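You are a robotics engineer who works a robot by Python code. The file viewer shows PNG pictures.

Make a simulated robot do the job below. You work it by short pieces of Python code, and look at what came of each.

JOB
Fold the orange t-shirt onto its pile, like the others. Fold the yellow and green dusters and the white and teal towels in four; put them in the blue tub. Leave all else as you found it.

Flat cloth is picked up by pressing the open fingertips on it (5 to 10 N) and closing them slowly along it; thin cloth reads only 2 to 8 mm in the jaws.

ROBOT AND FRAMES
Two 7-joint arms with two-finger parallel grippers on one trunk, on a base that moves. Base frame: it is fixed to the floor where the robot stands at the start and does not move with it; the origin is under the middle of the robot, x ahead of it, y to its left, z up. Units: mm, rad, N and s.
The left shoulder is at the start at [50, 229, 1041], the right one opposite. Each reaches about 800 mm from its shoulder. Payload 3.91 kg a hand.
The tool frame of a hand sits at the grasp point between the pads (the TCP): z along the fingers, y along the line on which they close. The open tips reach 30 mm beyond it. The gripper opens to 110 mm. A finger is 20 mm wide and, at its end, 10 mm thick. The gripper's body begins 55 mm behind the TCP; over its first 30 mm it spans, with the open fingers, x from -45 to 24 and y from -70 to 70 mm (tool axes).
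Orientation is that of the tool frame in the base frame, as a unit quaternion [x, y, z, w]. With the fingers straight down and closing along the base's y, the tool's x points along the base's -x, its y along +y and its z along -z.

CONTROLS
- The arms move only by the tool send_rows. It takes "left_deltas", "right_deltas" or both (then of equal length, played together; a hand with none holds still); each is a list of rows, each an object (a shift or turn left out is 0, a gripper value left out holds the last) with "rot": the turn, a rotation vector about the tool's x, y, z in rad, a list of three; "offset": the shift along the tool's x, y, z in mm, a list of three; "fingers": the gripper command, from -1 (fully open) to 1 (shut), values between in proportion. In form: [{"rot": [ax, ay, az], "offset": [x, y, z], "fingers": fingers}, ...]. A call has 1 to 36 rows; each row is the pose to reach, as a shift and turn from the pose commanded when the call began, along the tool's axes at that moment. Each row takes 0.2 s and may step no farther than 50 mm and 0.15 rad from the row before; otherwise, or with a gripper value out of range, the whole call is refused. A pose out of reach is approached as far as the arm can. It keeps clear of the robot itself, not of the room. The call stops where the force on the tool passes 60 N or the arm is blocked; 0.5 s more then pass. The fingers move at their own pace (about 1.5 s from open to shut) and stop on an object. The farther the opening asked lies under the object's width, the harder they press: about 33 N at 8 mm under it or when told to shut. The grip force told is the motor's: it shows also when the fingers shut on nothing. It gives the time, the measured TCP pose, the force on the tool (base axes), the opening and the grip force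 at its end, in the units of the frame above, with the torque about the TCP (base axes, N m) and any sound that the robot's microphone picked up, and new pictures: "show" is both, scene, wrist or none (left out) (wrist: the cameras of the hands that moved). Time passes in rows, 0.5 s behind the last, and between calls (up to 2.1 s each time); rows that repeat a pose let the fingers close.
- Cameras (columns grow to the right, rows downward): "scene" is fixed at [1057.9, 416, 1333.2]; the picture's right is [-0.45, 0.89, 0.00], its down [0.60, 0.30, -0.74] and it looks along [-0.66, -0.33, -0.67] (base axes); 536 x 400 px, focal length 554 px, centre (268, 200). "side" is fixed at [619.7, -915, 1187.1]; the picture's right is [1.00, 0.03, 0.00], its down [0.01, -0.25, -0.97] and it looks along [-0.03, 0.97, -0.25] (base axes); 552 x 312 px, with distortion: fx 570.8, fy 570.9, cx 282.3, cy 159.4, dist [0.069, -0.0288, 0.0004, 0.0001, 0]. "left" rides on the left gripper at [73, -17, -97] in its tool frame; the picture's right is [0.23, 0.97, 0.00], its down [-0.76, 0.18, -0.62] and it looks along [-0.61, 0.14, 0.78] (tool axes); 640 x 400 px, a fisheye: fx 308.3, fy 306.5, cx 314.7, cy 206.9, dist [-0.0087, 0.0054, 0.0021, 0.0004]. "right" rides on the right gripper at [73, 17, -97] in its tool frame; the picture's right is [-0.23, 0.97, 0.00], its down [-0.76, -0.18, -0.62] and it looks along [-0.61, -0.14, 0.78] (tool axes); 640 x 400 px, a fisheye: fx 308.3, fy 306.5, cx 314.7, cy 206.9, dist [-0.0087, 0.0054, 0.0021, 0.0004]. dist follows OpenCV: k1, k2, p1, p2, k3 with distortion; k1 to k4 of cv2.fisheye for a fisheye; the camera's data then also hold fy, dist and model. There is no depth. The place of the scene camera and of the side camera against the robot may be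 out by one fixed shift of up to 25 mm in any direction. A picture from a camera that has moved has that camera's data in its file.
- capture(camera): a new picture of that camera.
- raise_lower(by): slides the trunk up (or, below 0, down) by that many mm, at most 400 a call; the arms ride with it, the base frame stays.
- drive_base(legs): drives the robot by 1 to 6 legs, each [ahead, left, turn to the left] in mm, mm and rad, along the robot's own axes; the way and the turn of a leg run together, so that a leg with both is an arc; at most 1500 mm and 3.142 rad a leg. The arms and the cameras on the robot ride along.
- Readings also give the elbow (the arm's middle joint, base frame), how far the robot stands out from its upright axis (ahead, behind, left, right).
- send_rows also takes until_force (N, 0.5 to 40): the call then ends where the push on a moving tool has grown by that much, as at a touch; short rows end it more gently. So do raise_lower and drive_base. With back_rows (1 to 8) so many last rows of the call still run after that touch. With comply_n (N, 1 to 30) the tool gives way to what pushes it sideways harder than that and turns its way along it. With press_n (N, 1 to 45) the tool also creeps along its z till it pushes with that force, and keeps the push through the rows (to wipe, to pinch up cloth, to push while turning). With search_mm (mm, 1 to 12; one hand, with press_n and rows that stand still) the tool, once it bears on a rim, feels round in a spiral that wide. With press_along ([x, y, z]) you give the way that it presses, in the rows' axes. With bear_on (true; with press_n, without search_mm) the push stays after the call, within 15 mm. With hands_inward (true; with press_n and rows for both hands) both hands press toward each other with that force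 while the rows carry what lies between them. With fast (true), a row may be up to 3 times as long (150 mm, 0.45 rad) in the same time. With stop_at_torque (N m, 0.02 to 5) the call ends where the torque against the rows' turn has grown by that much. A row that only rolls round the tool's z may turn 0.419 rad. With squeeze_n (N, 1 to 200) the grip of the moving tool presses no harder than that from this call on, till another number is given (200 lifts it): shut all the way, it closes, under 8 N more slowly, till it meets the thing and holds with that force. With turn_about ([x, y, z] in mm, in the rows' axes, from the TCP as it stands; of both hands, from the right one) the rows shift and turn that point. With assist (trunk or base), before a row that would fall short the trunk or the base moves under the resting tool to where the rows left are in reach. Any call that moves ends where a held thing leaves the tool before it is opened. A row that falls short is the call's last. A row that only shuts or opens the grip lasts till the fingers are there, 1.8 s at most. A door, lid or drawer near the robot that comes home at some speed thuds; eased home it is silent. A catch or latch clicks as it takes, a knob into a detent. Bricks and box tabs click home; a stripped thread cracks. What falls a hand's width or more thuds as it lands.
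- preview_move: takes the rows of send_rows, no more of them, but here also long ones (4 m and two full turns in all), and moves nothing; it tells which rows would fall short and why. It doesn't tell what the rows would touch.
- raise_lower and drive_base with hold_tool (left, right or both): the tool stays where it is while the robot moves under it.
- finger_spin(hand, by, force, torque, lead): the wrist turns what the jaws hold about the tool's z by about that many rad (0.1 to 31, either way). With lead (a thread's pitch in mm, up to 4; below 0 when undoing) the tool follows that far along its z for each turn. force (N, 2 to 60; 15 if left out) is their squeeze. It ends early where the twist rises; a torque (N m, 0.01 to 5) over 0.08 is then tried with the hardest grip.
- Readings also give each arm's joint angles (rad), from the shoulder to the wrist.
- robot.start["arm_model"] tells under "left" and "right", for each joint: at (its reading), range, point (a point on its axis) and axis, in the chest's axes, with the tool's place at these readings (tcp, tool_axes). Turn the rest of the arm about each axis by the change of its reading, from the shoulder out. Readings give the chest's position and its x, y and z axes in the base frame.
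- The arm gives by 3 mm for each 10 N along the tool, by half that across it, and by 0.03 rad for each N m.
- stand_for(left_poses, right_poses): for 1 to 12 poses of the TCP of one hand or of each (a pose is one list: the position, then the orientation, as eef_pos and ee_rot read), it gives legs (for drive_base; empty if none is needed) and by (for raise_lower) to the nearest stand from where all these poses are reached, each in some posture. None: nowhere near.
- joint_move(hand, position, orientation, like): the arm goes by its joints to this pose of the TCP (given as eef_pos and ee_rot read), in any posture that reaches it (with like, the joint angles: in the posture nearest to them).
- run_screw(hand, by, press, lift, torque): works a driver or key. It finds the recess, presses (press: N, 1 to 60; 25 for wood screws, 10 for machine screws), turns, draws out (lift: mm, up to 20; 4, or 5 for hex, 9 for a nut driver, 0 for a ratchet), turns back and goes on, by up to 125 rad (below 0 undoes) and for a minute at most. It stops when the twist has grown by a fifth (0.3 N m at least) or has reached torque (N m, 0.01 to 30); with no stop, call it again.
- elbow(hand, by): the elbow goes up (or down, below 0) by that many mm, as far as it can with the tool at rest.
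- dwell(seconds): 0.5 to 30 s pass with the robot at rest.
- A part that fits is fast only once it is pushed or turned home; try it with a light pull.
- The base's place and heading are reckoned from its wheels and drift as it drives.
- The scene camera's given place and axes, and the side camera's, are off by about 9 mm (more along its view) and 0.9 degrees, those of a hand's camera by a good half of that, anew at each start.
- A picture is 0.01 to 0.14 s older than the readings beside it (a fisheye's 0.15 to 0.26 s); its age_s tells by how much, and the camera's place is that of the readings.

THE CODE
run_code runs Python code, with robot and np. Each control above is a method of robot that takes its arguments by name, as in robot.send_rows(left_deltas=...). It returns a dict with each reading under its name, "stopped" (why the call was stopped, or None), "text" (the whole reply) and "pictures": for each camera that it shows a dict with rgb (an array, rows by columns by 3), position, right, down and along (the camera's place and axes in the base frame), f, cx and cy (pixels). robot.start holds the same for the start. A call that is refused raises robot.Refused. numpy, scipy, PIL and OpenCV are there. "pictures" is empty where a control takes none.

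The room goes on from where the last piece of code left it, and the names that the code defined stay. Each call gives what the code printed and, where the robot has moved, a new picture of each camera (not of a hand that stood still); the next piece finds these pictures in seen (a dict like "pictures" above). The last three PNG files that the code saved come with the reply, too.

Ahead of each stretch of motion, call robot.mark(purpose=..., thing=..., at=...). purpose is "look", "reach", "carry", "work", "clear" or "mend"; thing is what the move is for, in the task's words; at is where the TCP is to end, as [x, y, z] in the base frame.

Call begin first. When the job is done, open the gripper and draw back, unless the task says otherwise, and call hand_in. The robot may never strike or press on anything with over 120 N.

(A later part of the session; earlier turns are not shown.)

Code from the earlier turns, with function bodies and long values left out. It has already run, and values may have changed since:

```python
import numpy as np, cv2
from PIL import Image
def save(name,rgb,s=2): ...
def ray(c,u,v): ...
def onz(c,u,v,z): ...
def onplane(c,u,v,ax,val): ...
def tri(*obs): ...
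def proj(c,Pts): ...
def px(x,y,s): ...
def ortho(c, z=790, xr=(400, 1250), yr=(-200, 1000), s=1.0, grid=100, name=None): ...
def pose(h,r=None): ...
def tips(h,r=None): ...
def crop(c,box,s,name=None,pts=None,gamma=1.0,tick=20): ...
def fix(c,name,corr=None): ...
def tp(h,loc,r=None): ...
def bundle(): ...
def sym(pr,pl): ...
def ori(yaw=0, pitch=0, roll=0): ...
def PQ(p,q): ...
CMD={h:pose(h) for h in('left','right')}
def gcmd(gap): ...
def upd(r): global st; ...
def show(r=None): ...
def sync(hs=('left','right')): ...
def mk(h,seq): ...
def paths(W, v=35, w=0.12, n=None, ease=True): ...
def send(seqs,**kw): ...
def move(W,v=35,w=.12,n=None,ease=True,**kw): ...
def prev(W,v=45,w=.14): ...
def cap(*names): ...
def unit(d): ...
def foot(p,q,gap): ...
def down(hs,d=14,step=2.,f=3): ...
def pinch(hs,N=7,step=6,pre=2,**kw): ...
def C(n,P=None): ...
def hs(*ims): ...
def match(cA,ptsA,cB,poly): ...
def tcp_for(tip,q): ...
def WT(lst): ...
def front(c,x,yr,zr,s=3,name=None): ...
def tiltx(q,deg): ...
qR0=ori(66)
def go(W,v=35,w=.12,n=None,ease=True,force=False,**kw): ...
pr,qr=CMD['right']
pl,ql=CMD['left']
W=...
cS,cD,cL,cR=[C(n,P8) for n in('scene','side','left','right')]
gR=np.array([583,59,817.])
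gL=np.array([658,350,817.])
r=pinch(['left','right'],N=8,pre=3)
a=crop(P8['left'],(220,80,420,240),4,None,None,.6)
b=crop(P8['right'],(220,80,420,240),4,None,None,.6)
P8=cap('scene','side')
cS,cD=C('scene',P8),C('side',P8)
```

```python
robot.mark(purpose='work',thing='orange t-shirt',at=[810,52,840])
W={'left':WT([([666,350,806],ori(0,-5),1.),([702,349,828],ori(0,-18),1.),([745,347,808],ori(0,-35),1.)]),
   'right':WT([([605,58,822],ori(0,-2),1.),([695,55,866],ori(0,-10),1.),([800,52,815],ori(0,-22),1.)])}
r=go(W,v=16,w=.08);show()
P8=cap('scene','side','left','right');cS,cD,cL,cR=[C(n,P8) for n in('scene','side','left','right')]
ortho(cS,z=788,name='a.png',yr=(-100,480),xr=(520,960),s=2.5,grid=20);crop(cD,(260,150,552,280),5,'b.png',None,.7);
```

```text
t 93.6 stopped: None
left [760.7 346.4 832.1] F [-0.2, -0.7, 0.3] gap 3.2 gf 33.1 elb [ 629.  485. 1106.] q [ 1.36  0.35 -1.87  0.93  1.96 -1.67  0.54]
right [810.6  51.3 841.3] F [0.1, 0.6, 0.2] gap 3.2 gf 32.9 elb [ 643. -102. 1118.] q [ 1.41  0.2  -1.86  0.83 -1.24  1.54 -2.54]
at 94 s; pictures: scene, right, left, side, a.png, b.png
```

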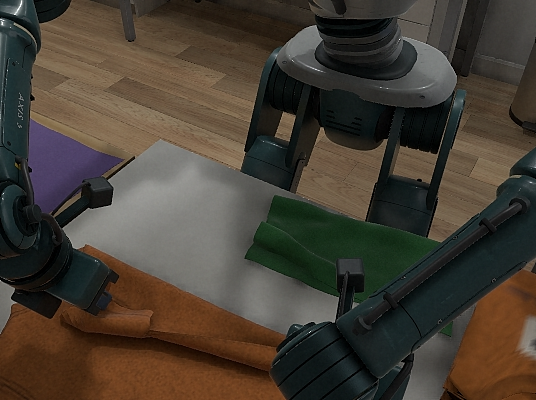

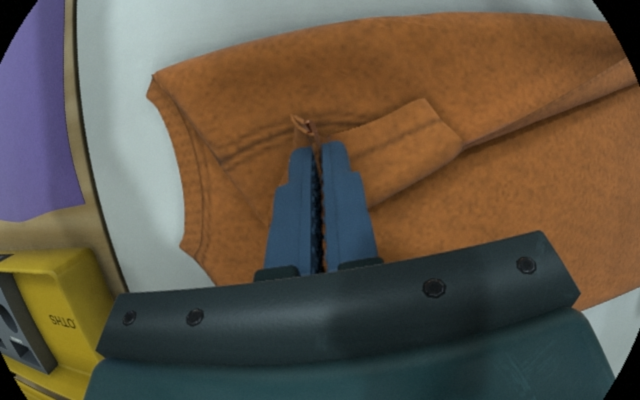

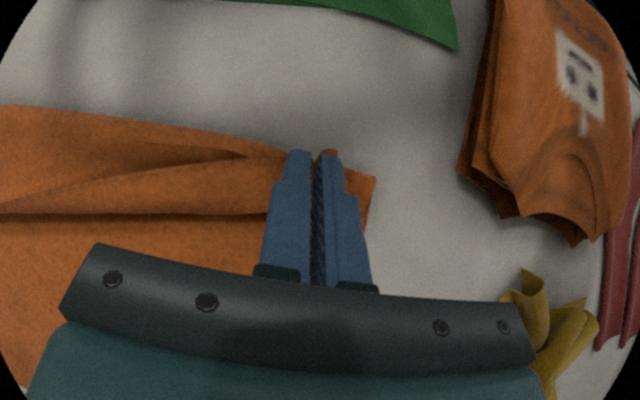

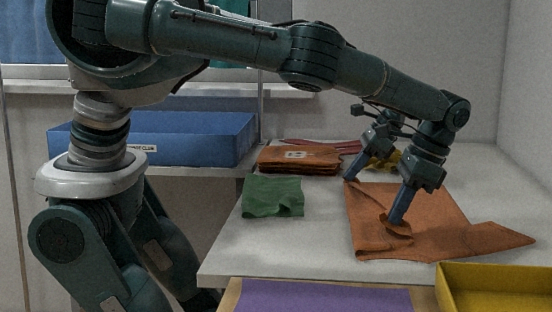

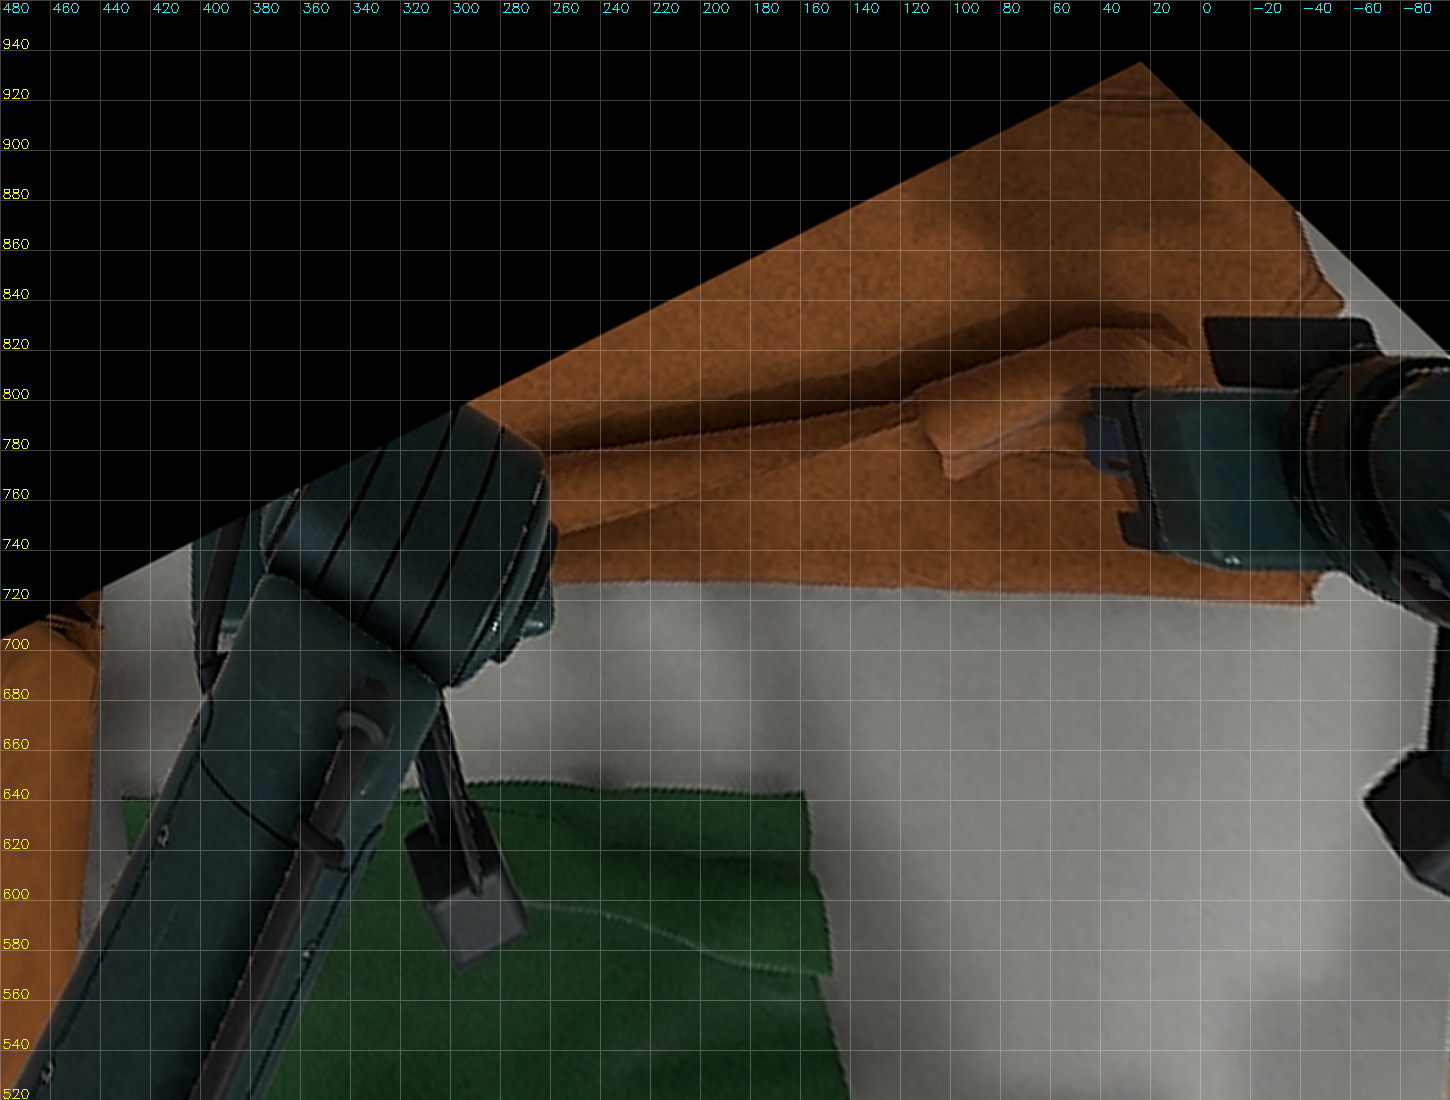

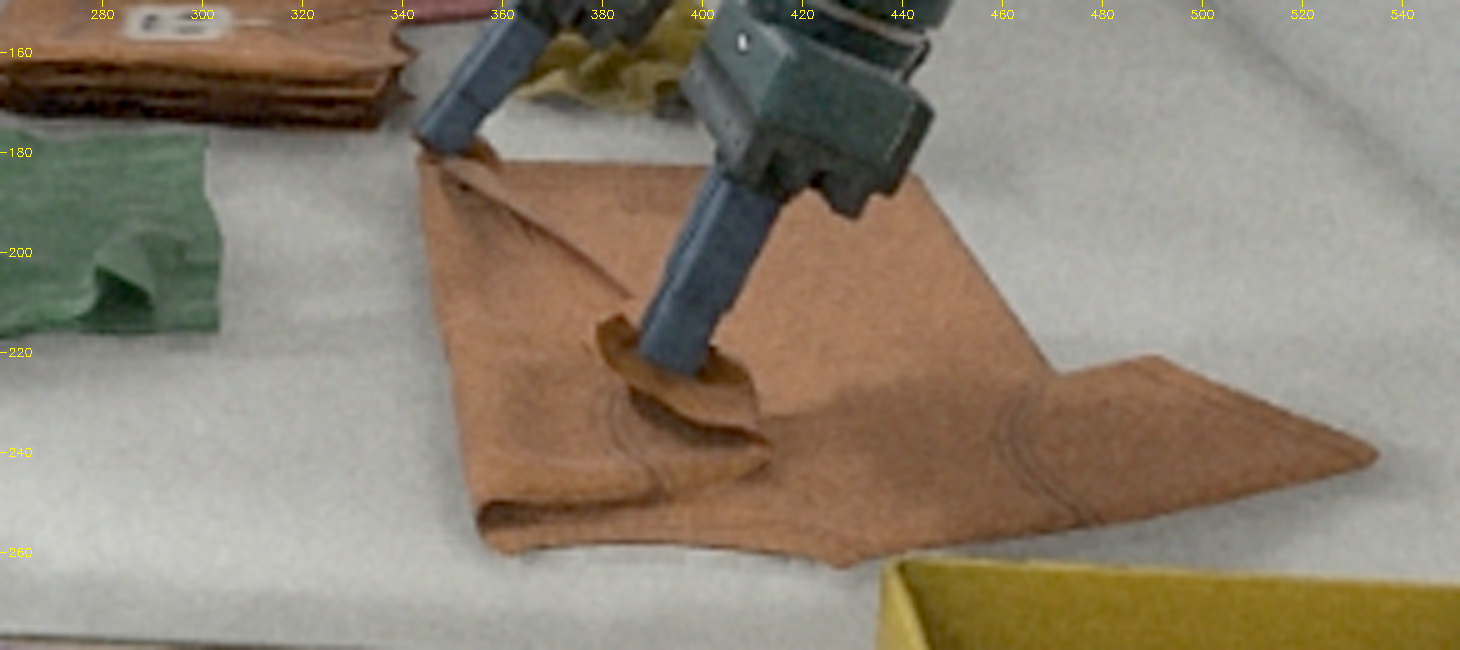

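```python
def foldx(cD,pts,z=791): return [onz(cD,u,v,z).round() for u,v in pts]
print(foldx(cD,[(343.5,184),(349,220),(354.5,252)]))
robot.mark(purpose='mend',thing='orange t-shirt',at=[755,54,840])
W={'left':WT([([712,348,806],ori(0,-35),1.)]),'right':WT([([748,54,812],ori(0,-22),1.)])}
r=go(W,v=14,w=.08);show()
P8=cap('scene','side');cS,cD=C('scene',P8),C('side',P8)
ortho(cS,z=791,name='a.png',yr=(-100,480),xr=(620,900),s=2.5,grid=20);crop(cD,(300,160,470,270),8,'b.png',None,.7,10);
```

```text
[array([737., 357., 791.]), array([729., 121., 791.]), array([724., -30., 791.])]
t 95.0 stopped: None
left [728.3 348.1 829.7] F [0.1, -0.5, 0.4] gap 3.2 gf 33.1 elb [ 621.  513. 1113.] q [ 1.38  0.44 -1.9   1.14  1.97 -1.61  0.64]
right [758.7  52.9 838.8] F [0.2, 0.1, 0.2] gap 3.2 gf 33.2 elb [ 635. -148. 1126.] q [ 1.43  0.35 -1.88  1.2  -1.27  1.45 -2.34]
at 95 s; pictures: scene, right, left, side, a.png, b.png
```

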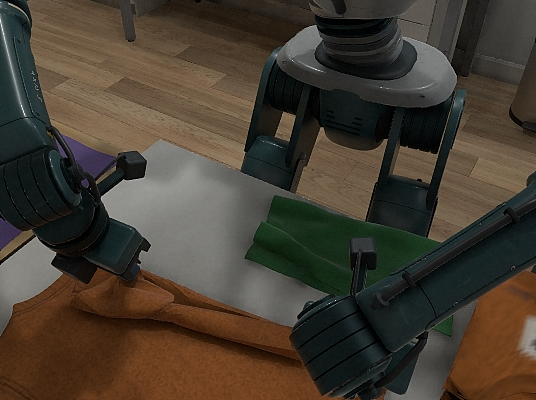

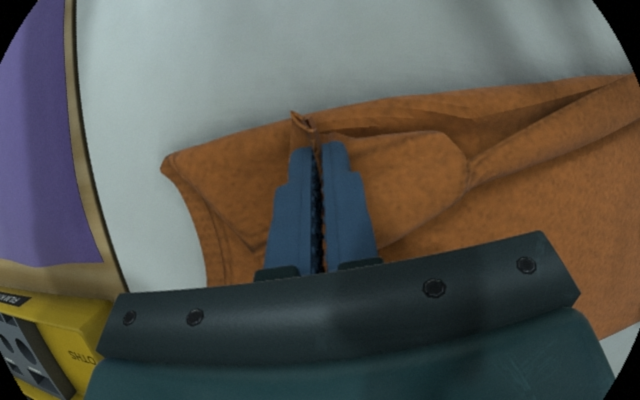

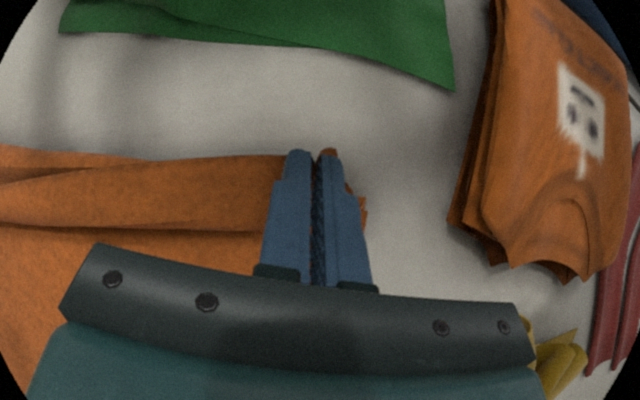

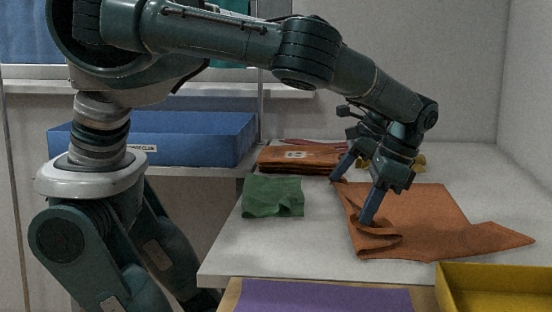

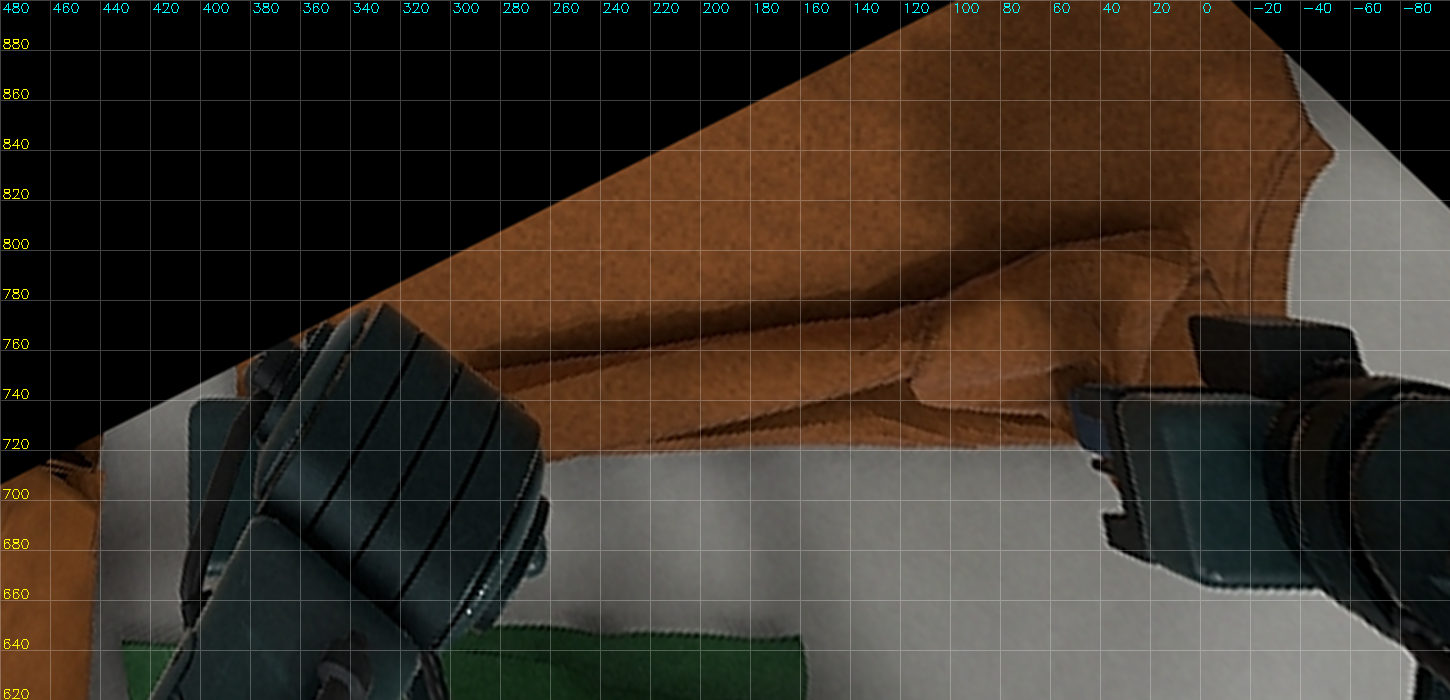

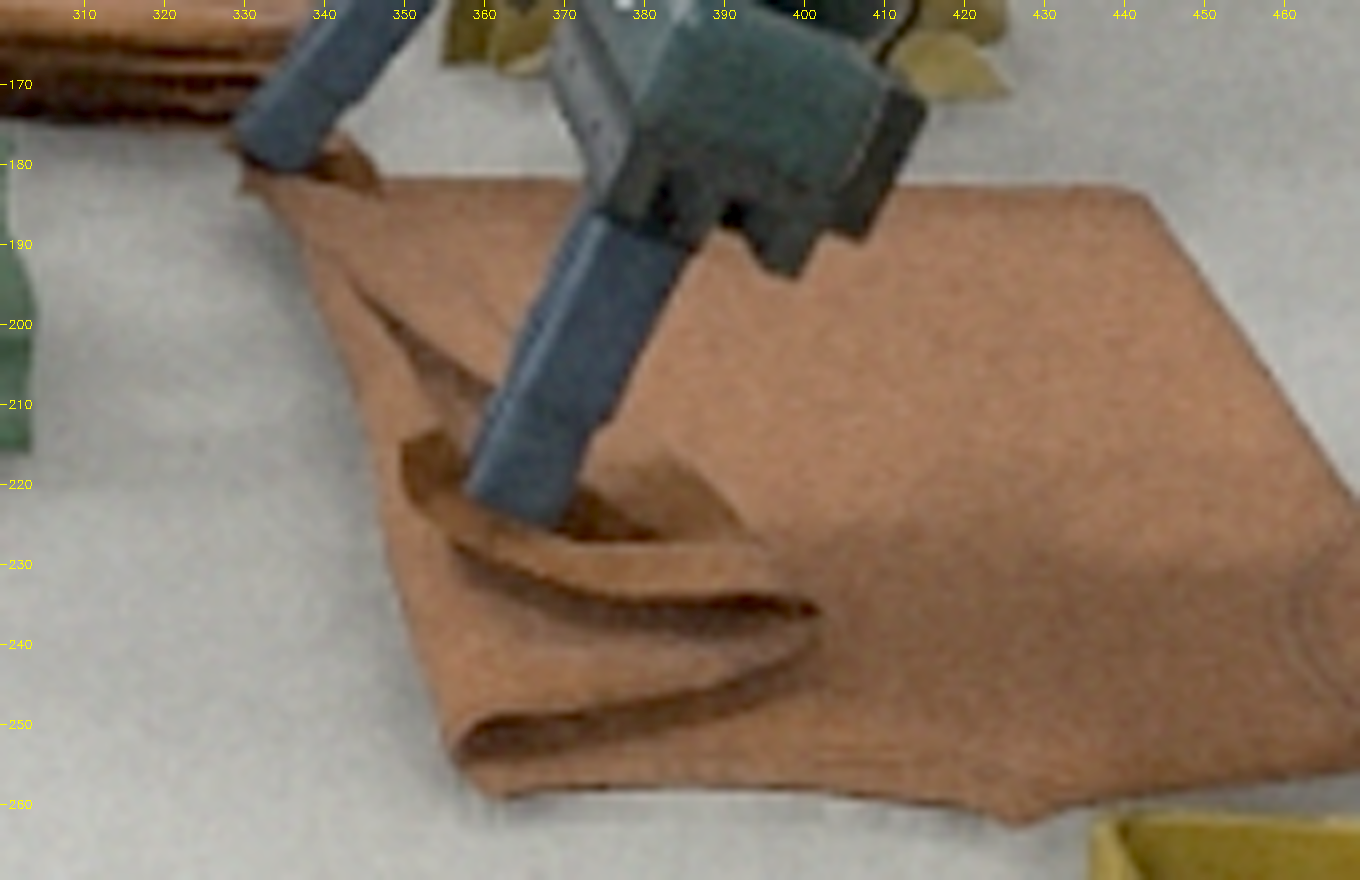

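```python
W={'left':WT([([702,349,808],ori(0,-38),1.)]),'right':WT([([668,57,822],ori(0,-38),1.)])}
r=go(W,v=16,w=.08);show()
P8=cap('scene','side');cS,cD=C('scene',P8),C('side',P8)
ortho(cS,z=791,name='a.png',yr=(-100,480),xr=(620,900),s=2.5,grid=20);crop(cD,(290,160,460,270),8,'b.png',None,.7,10);
```

```text
t 96.7 stopped: None
left [719.4 349.3 831. ] F [-0.6, -0.2, 0.0] gap 3.2 gf 33.3 elb [ 620.  514. 1111.] q [ 1.38  0.44 -1.9   1.15  1.99 -1.64  0.64]
right [686.4  56.4 844.6] F [0.9, -0.4, 0.4] gap 3.2 gf 33.2 elb [ 630. -157. 1116.] q [ 1.4   0.38 -1.89  1.3  -1.1   1.58 -2.29]
at 97 s; pictures: scene, right, left, side, a.png, b.png
```

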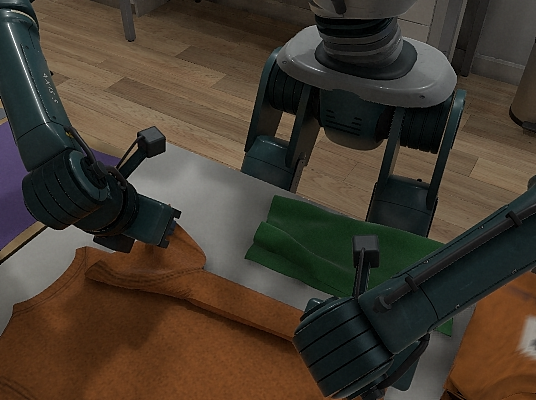

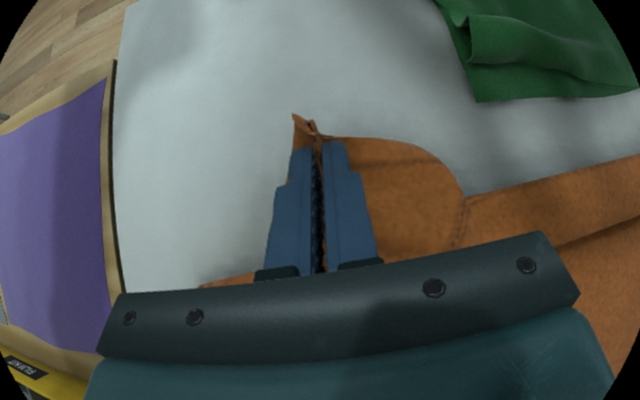

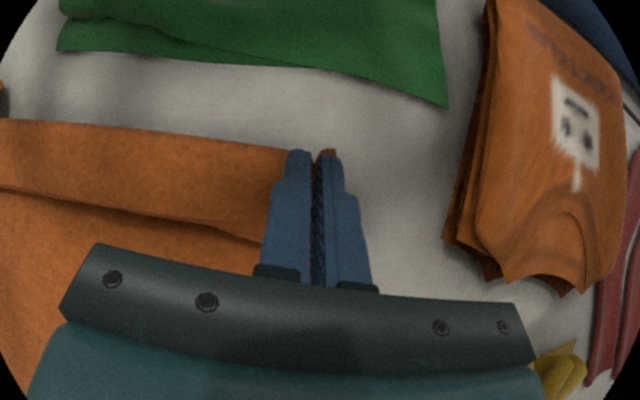

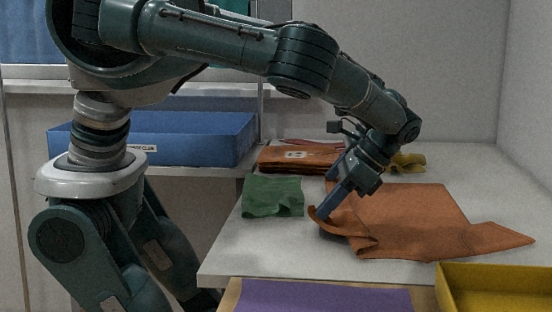

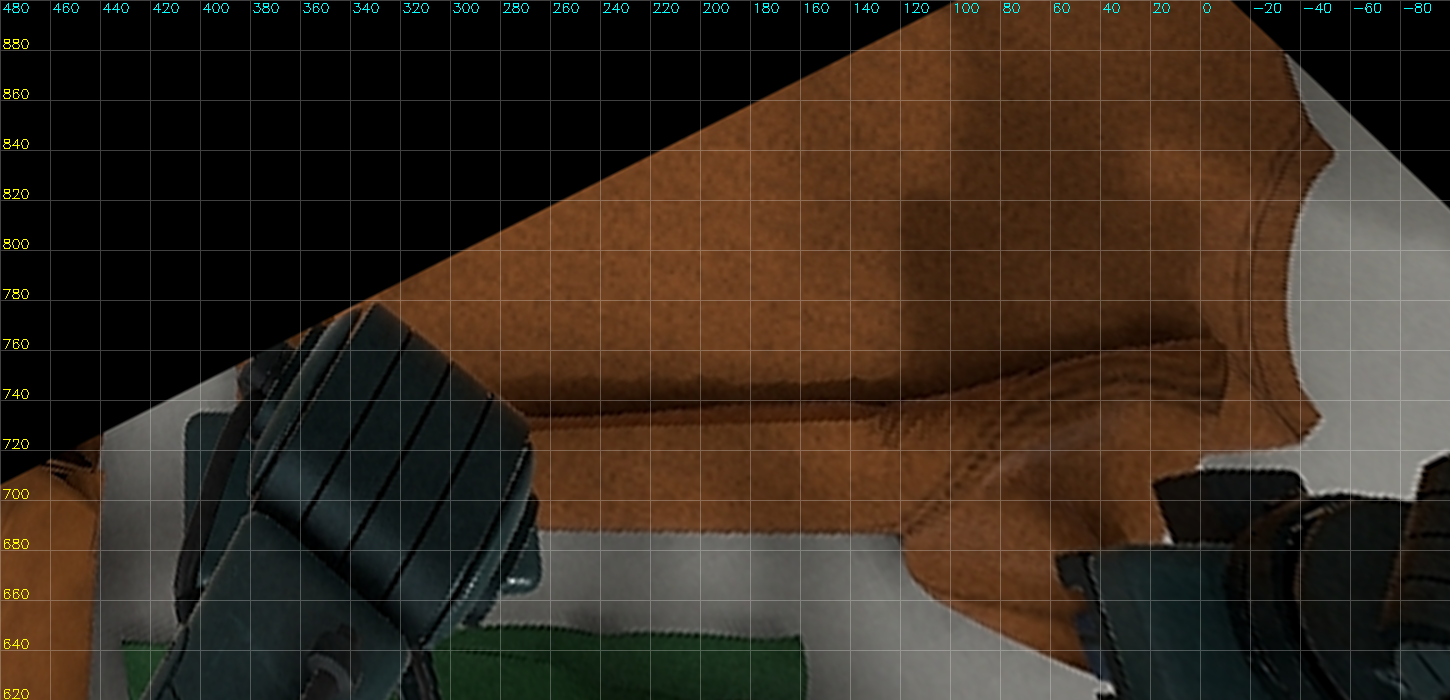

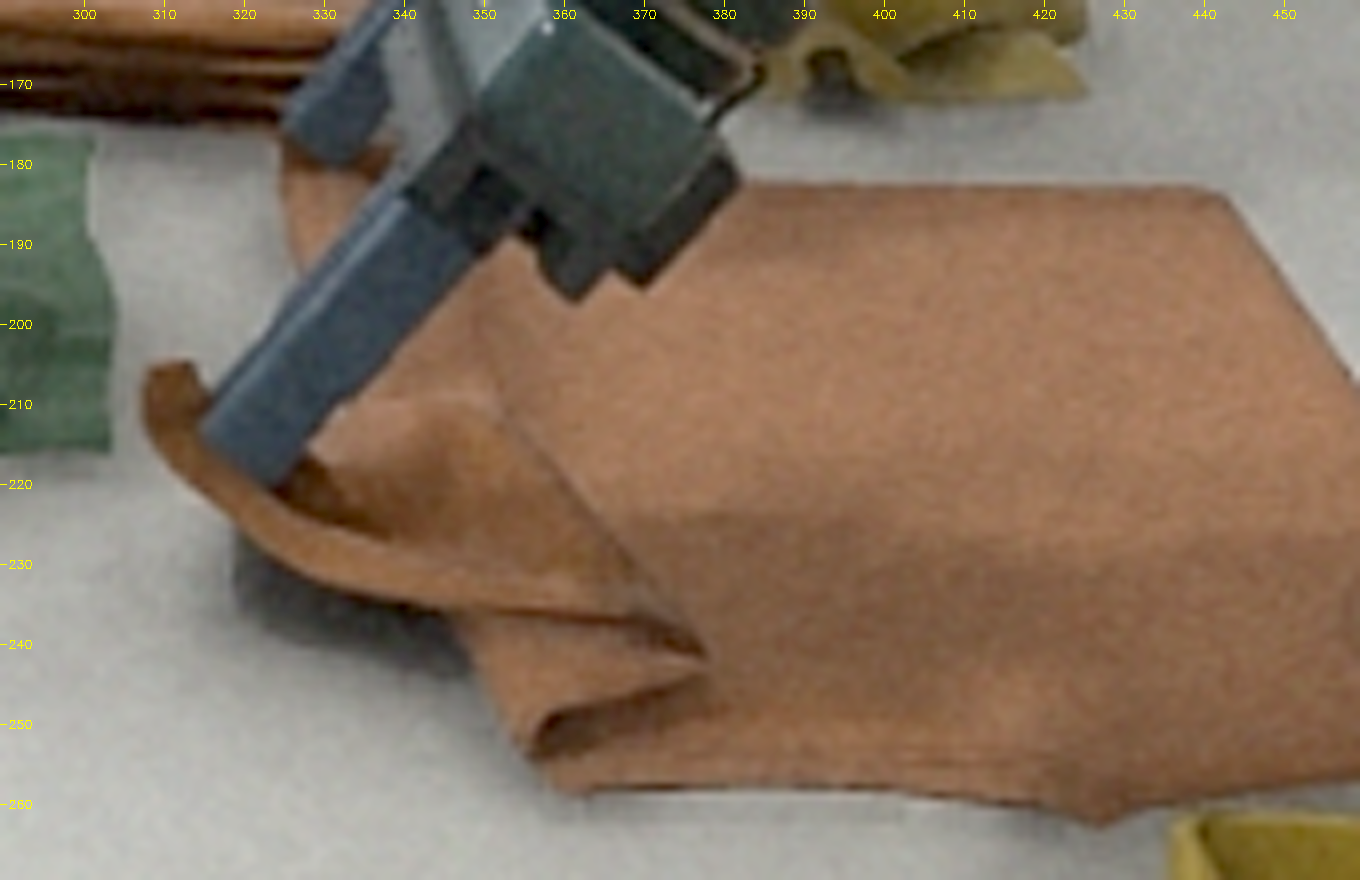

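```python
W={'left':WT([([672,350,803],ori(0,-38),1.)]),'right':WT([([590,58,812],ori(0,-38),1.)])}
r=go(W,v=18,w=.08)
P8=cap('scene','side');cS,cD=C('scene',P8),C('side',P8)
ortho(cS,z=791,name='a.png',yr=(-100,480),xr=(560,900),s=2.5,grid=20);crop(cD,(260,160,430,270),8,'b.png',None,.7,10);
```

```text
at 98 s; pictures: scene, right, left, side, a.png, b.png
```

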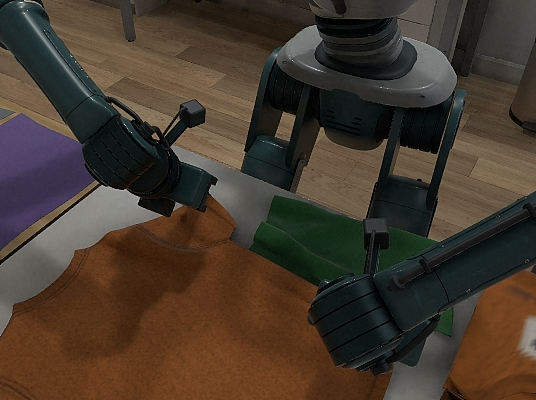

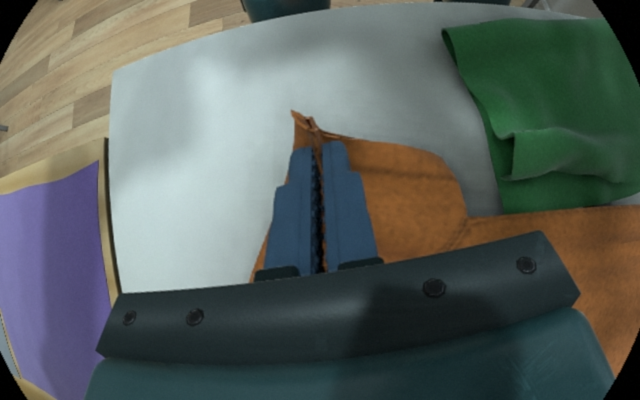

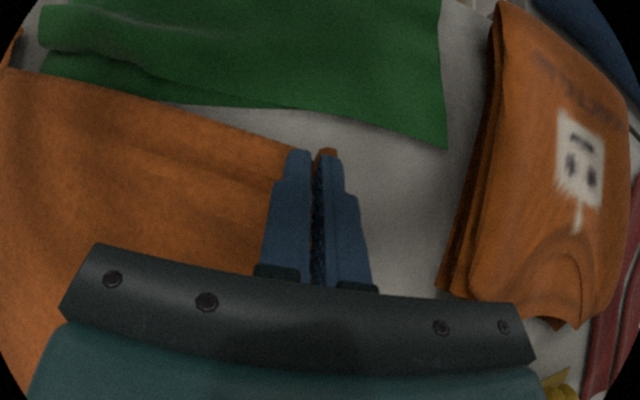

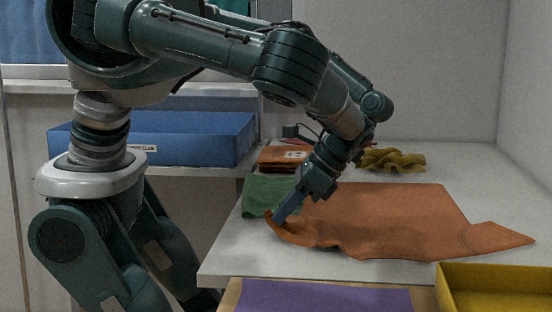

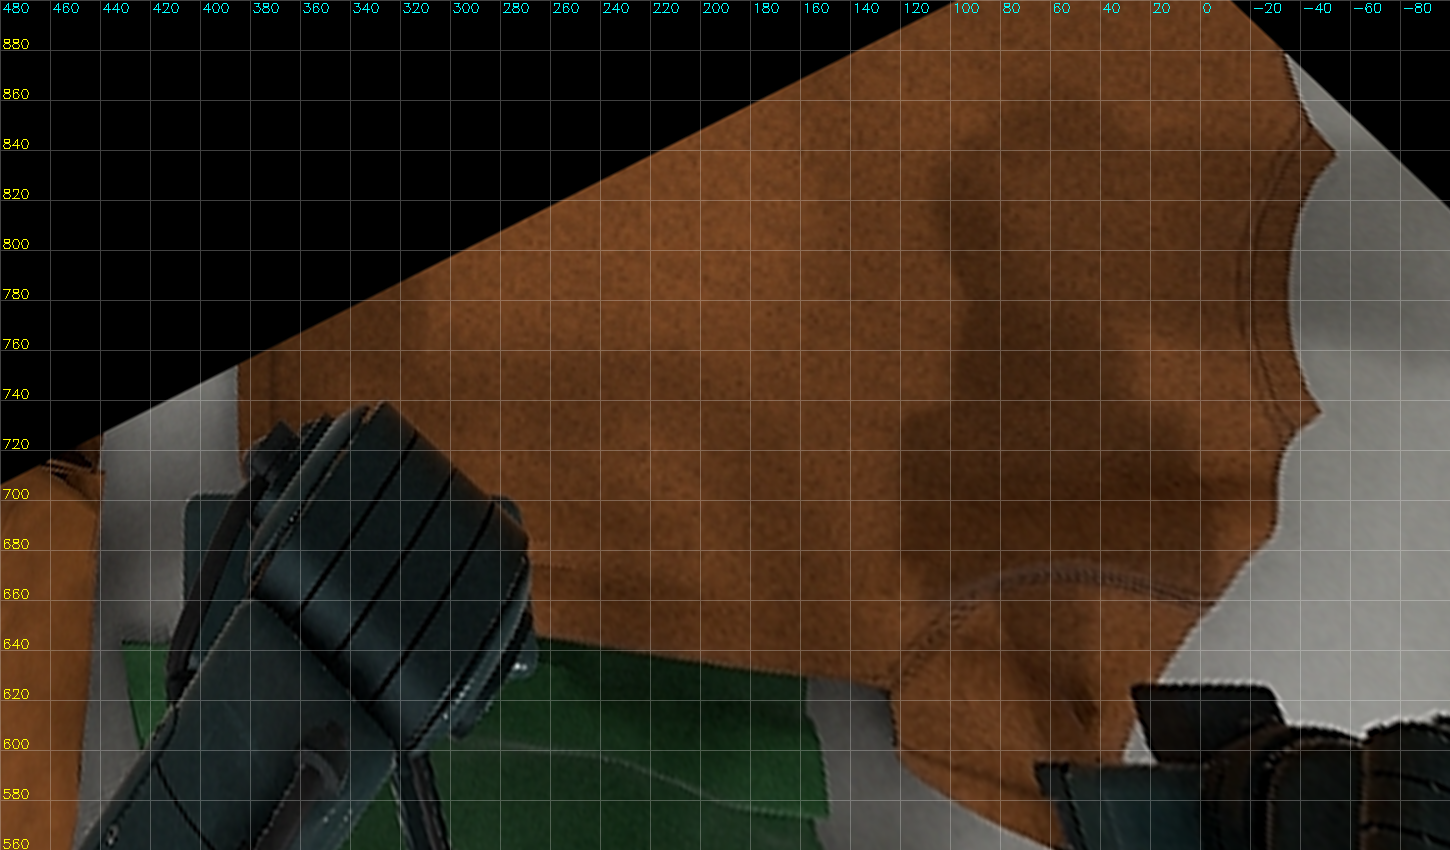

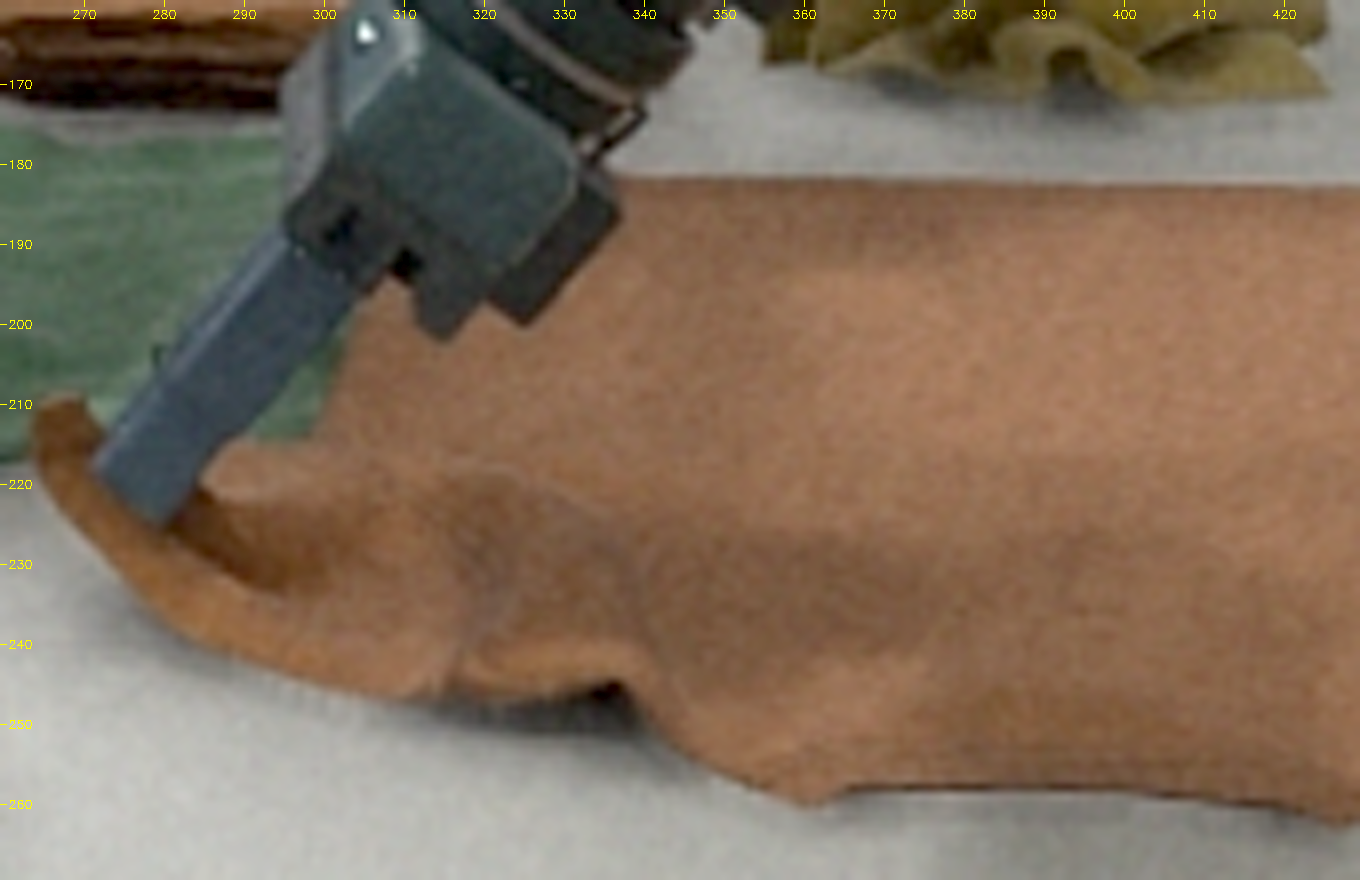

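```python
robot.mark(purpose='mend',thing='orange t-shirt',at=list(map(float,CMD['right'][0])))
r=robot.raise_lower(by=-165,hold_tool='both');upd(r);print(r['stopped'])
r=robot.drive_base(legs=[[40,0,0]],hold_tool='both');upd(r);show();print(r['robot x, y, heading'],r['chest position']);sync()
W={'left':WT([([662,350,822],ori(0,-62),1.),([715,349,822],ori(0,-64),1.),([752,347,808],ori(0,-60),1.)]),
   'right':WT([([575,58,845],ori(0,-62),1.),([700,55,842],ori(0,-62),1.),([785,52,818],ori(0,-48),1.)])}
prev(W)
```

```text
None
t 103.9 stopped: stopped in leg 1: the robot was blocked (the scanner: something stands in the base's way); the commanded pose is now the measured one
left [689.2 350.2 826.3] F [-0.6, -0.7, 0.0] gap 3.2 gf 32.9 elb [ 609.  572. 1029.] q [ 1.67  0.66 -1.81  1.6   2.17 -1.8   0.92]
right [608.6  57.8 834.7] F [1.1, 0.1, 0.1] gap 3.2 gf 33.3 elb [ 621. -220. 1031.] q [ 1.68  0.61 -1.77  1.89 -0.9   1.62 -1.9 ]
[304.7, 171.1, 0.002] [304.7, 167.8, 1007.6]
11 rows: left hand would fall short: row 8, 9, 10, 11 (row 8: joint 3, 5, 6 at its end (1 is at the shoulder); short by 19.0 mm and 0.017 rad; no clear posture reaches the last pose from here; it does with the base 100.0 mm ahead and 0.0 to the left; it does with the tool turned by [0.0, -0.262, 0.0] rad about the base axes; with assist the robot looks for a place from which the rows are in reach)
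right hand would fall short: row 9, 10, 11 (row 9: joint 3, 6 at its end (1 is at the shoulder); short by 13.0 mm and 0.035 rad; no clear posture reaches the last pose from here; it does with the base 100.0 mm ahead and 0.0 to the left; it does with the tool turned by [0.0, -0.262, 0.0] rad about the base axes; with assist the robot looks for a place from which the rows are in reach)
at 104 s; pictures: scene, side
```

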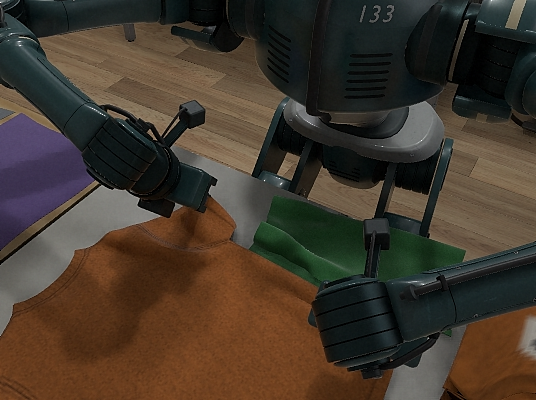

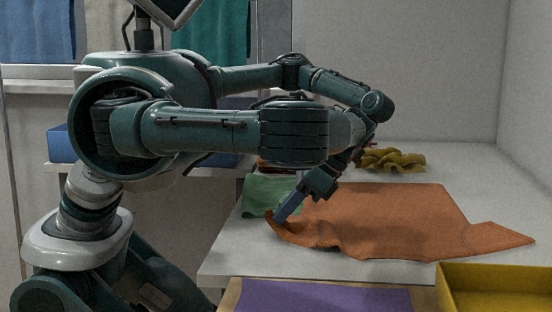

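```python
W={'left':WT([([662,350,822],ori(0,-60),1.),([712,349,822],ori(0,-51),1.),([745,347,810],ori(0,-44),1.)]),
   'right':WT([([575,58,845],ori(0,-62),1.),([695,55,842],ori(0,-54),1.),([775,52,822],ori(0,-35),1.)])}
prev(W,16,.08)
```

```text
19 rows: every row is in reach
at 104 s; pictures: scene, side
```

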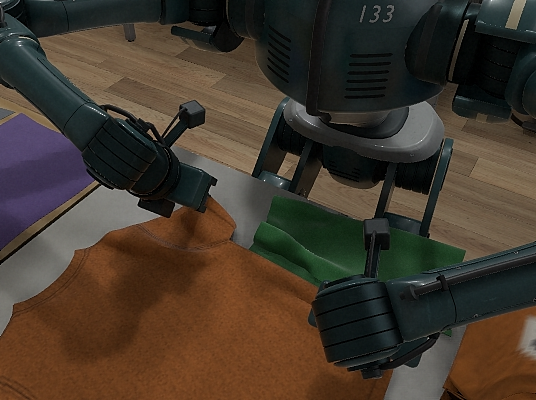

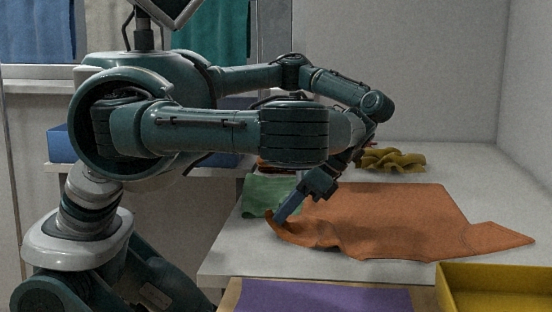

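```python
robot.mark(purpose='work',thing='orange t-shirt',at=[792,52,847])
r=go(W,v=16,w=.08);show()
P8=cap('scene','side');cS,cD=C('scene',P8),C('side',P8)
ortho(cS,z=791,name='a.png',yr=(-100,480),xr=(600,900),s=2.5,grid=20);crop(cD,(290,160,460,270),8,'b.png',None,.7,10);
```

```text
t 108.1 stopped: None
left [766.7 347.1 831.4] F [-0.7, -0.1, 0.4] gap 3.2 gf 32.9 elb [ 647.  497. 1033.] q [ 1.68  0.39 -1.96  1.04  2.28 -1.97  0.64]
right [792.3  52.4 846.6] F [0.4, -0.1, 0.3] gap 3.2 gf 33.5 elb [ 658. -116. 1053.] q [ 1.74  0.24 -1.97  0.98 -0.85  1.86 -2.45]
at 108 s; pictures: scene, right, left, side, a.png, b.png
```

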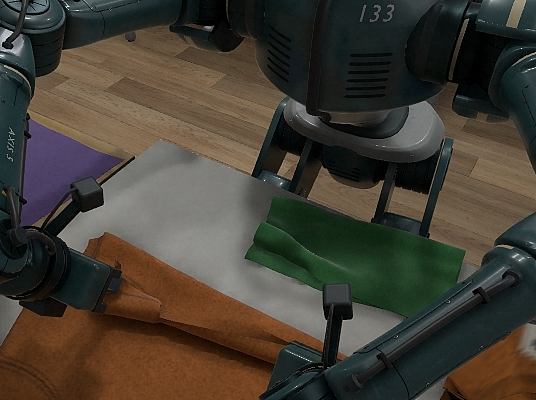

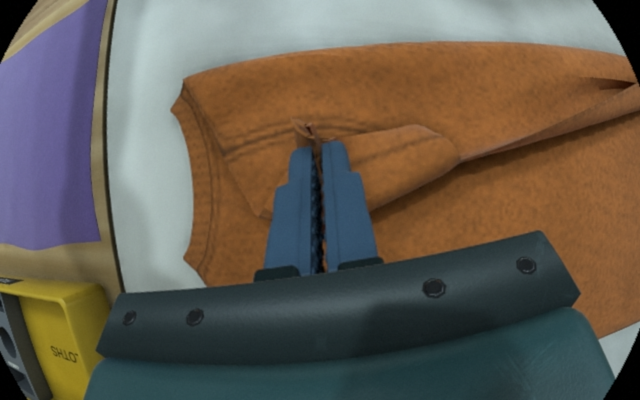

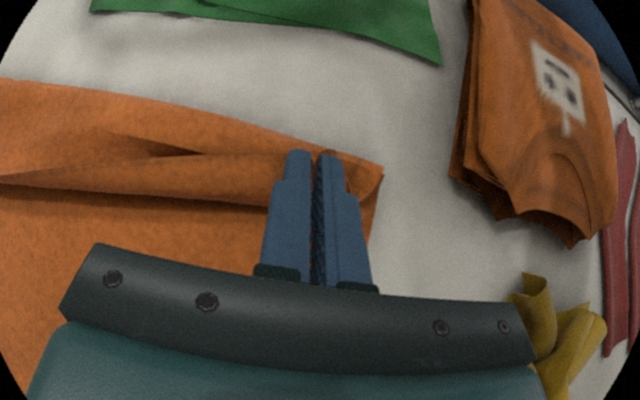

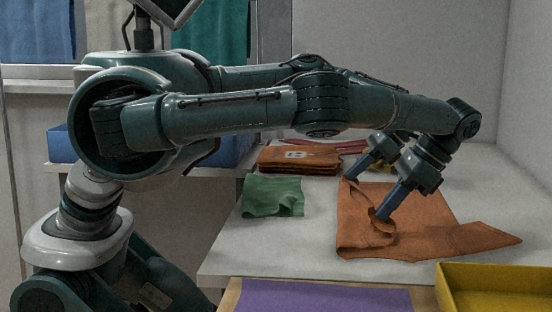

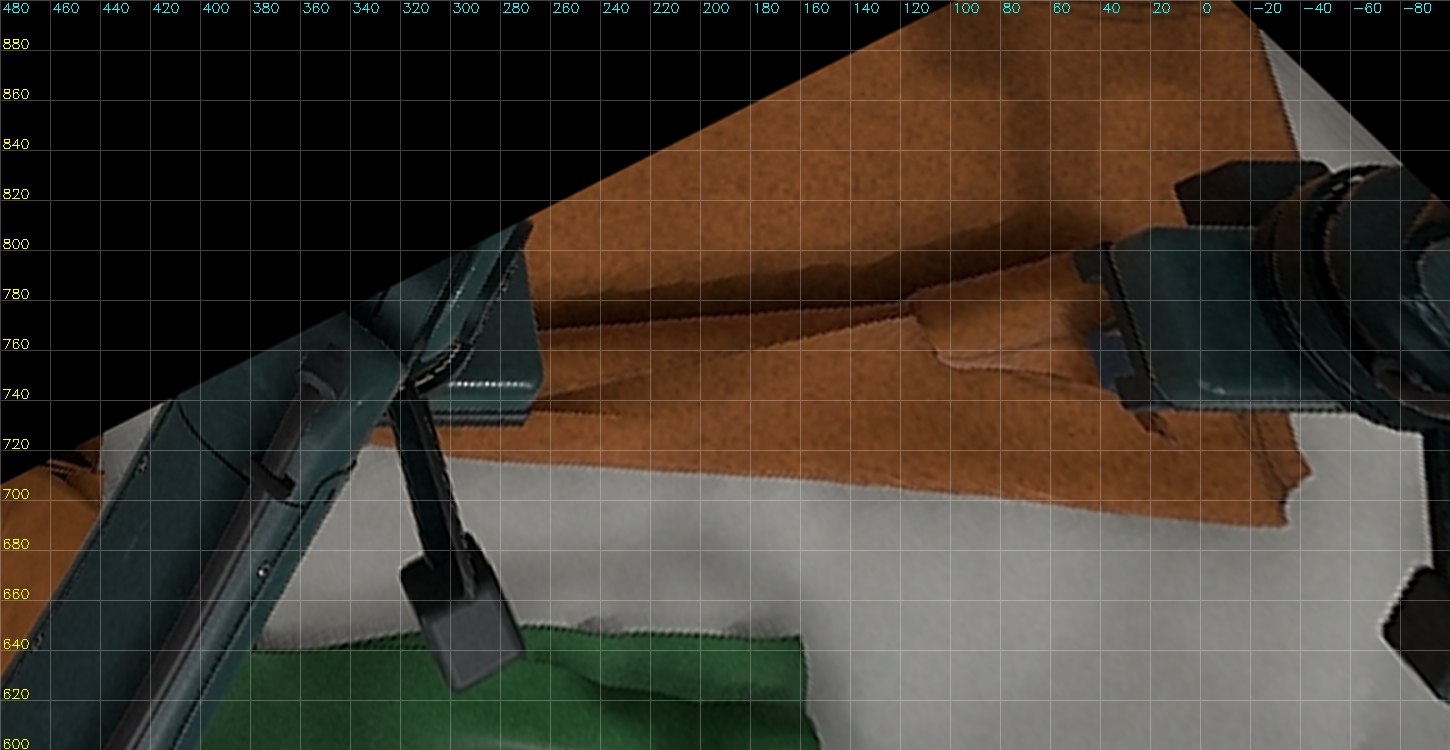

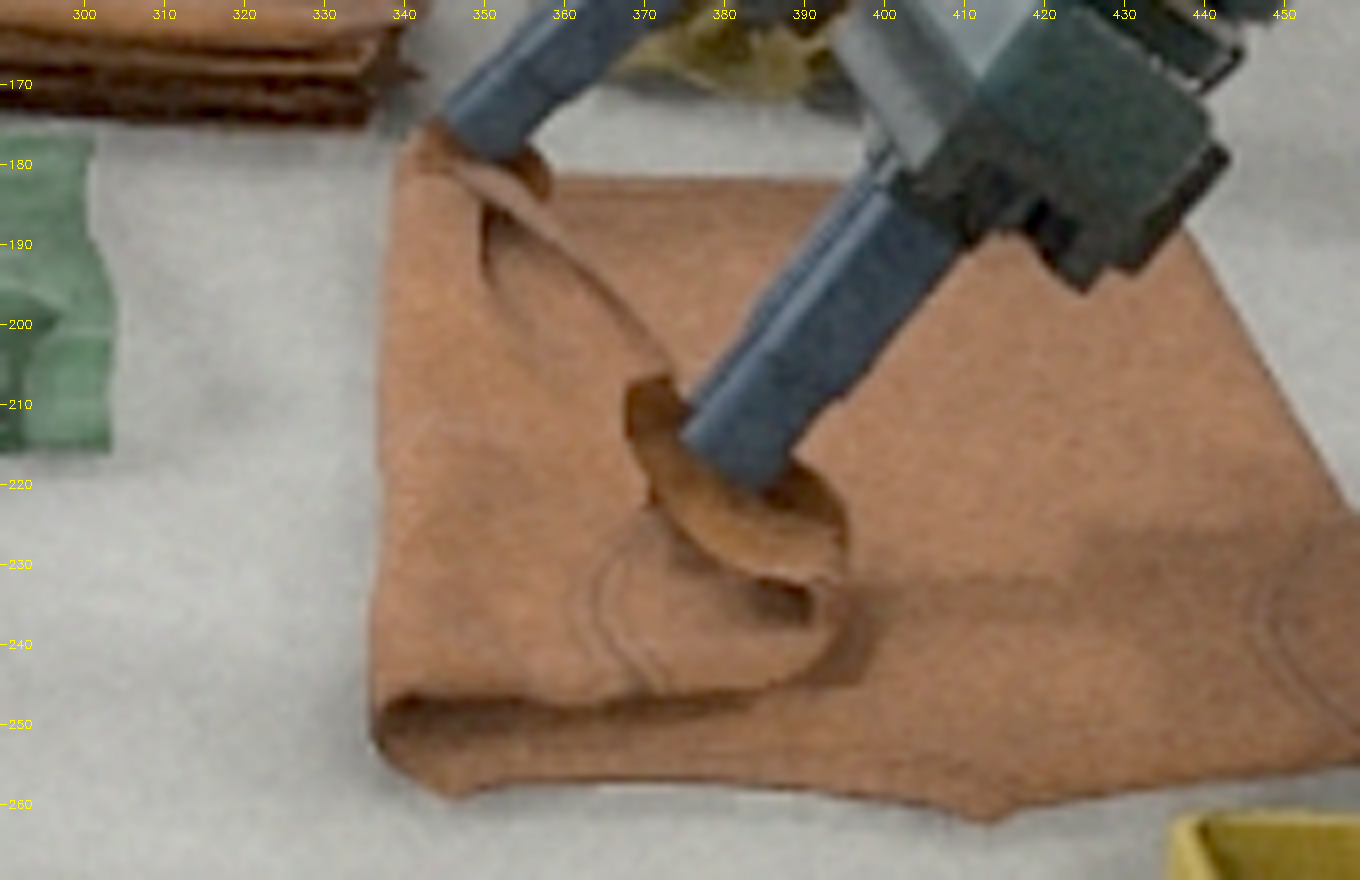

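```python
ortho(cD,z=787,name='a.png',yr=(-120,480),xr=(600,1100),s=2,grid=50);
cL=C('left');cR=C('right')
ortho(cL,z=790,name='b.png',yr=(150,480),xr=(620,900),s=3,grid=20);ortho(cR,z=790,name='c.png',yr=(-100,300),xr=(620,900),s=3,grid=20);
```

```text
at 108 s; pictures: a.png, b.png, c.png
```

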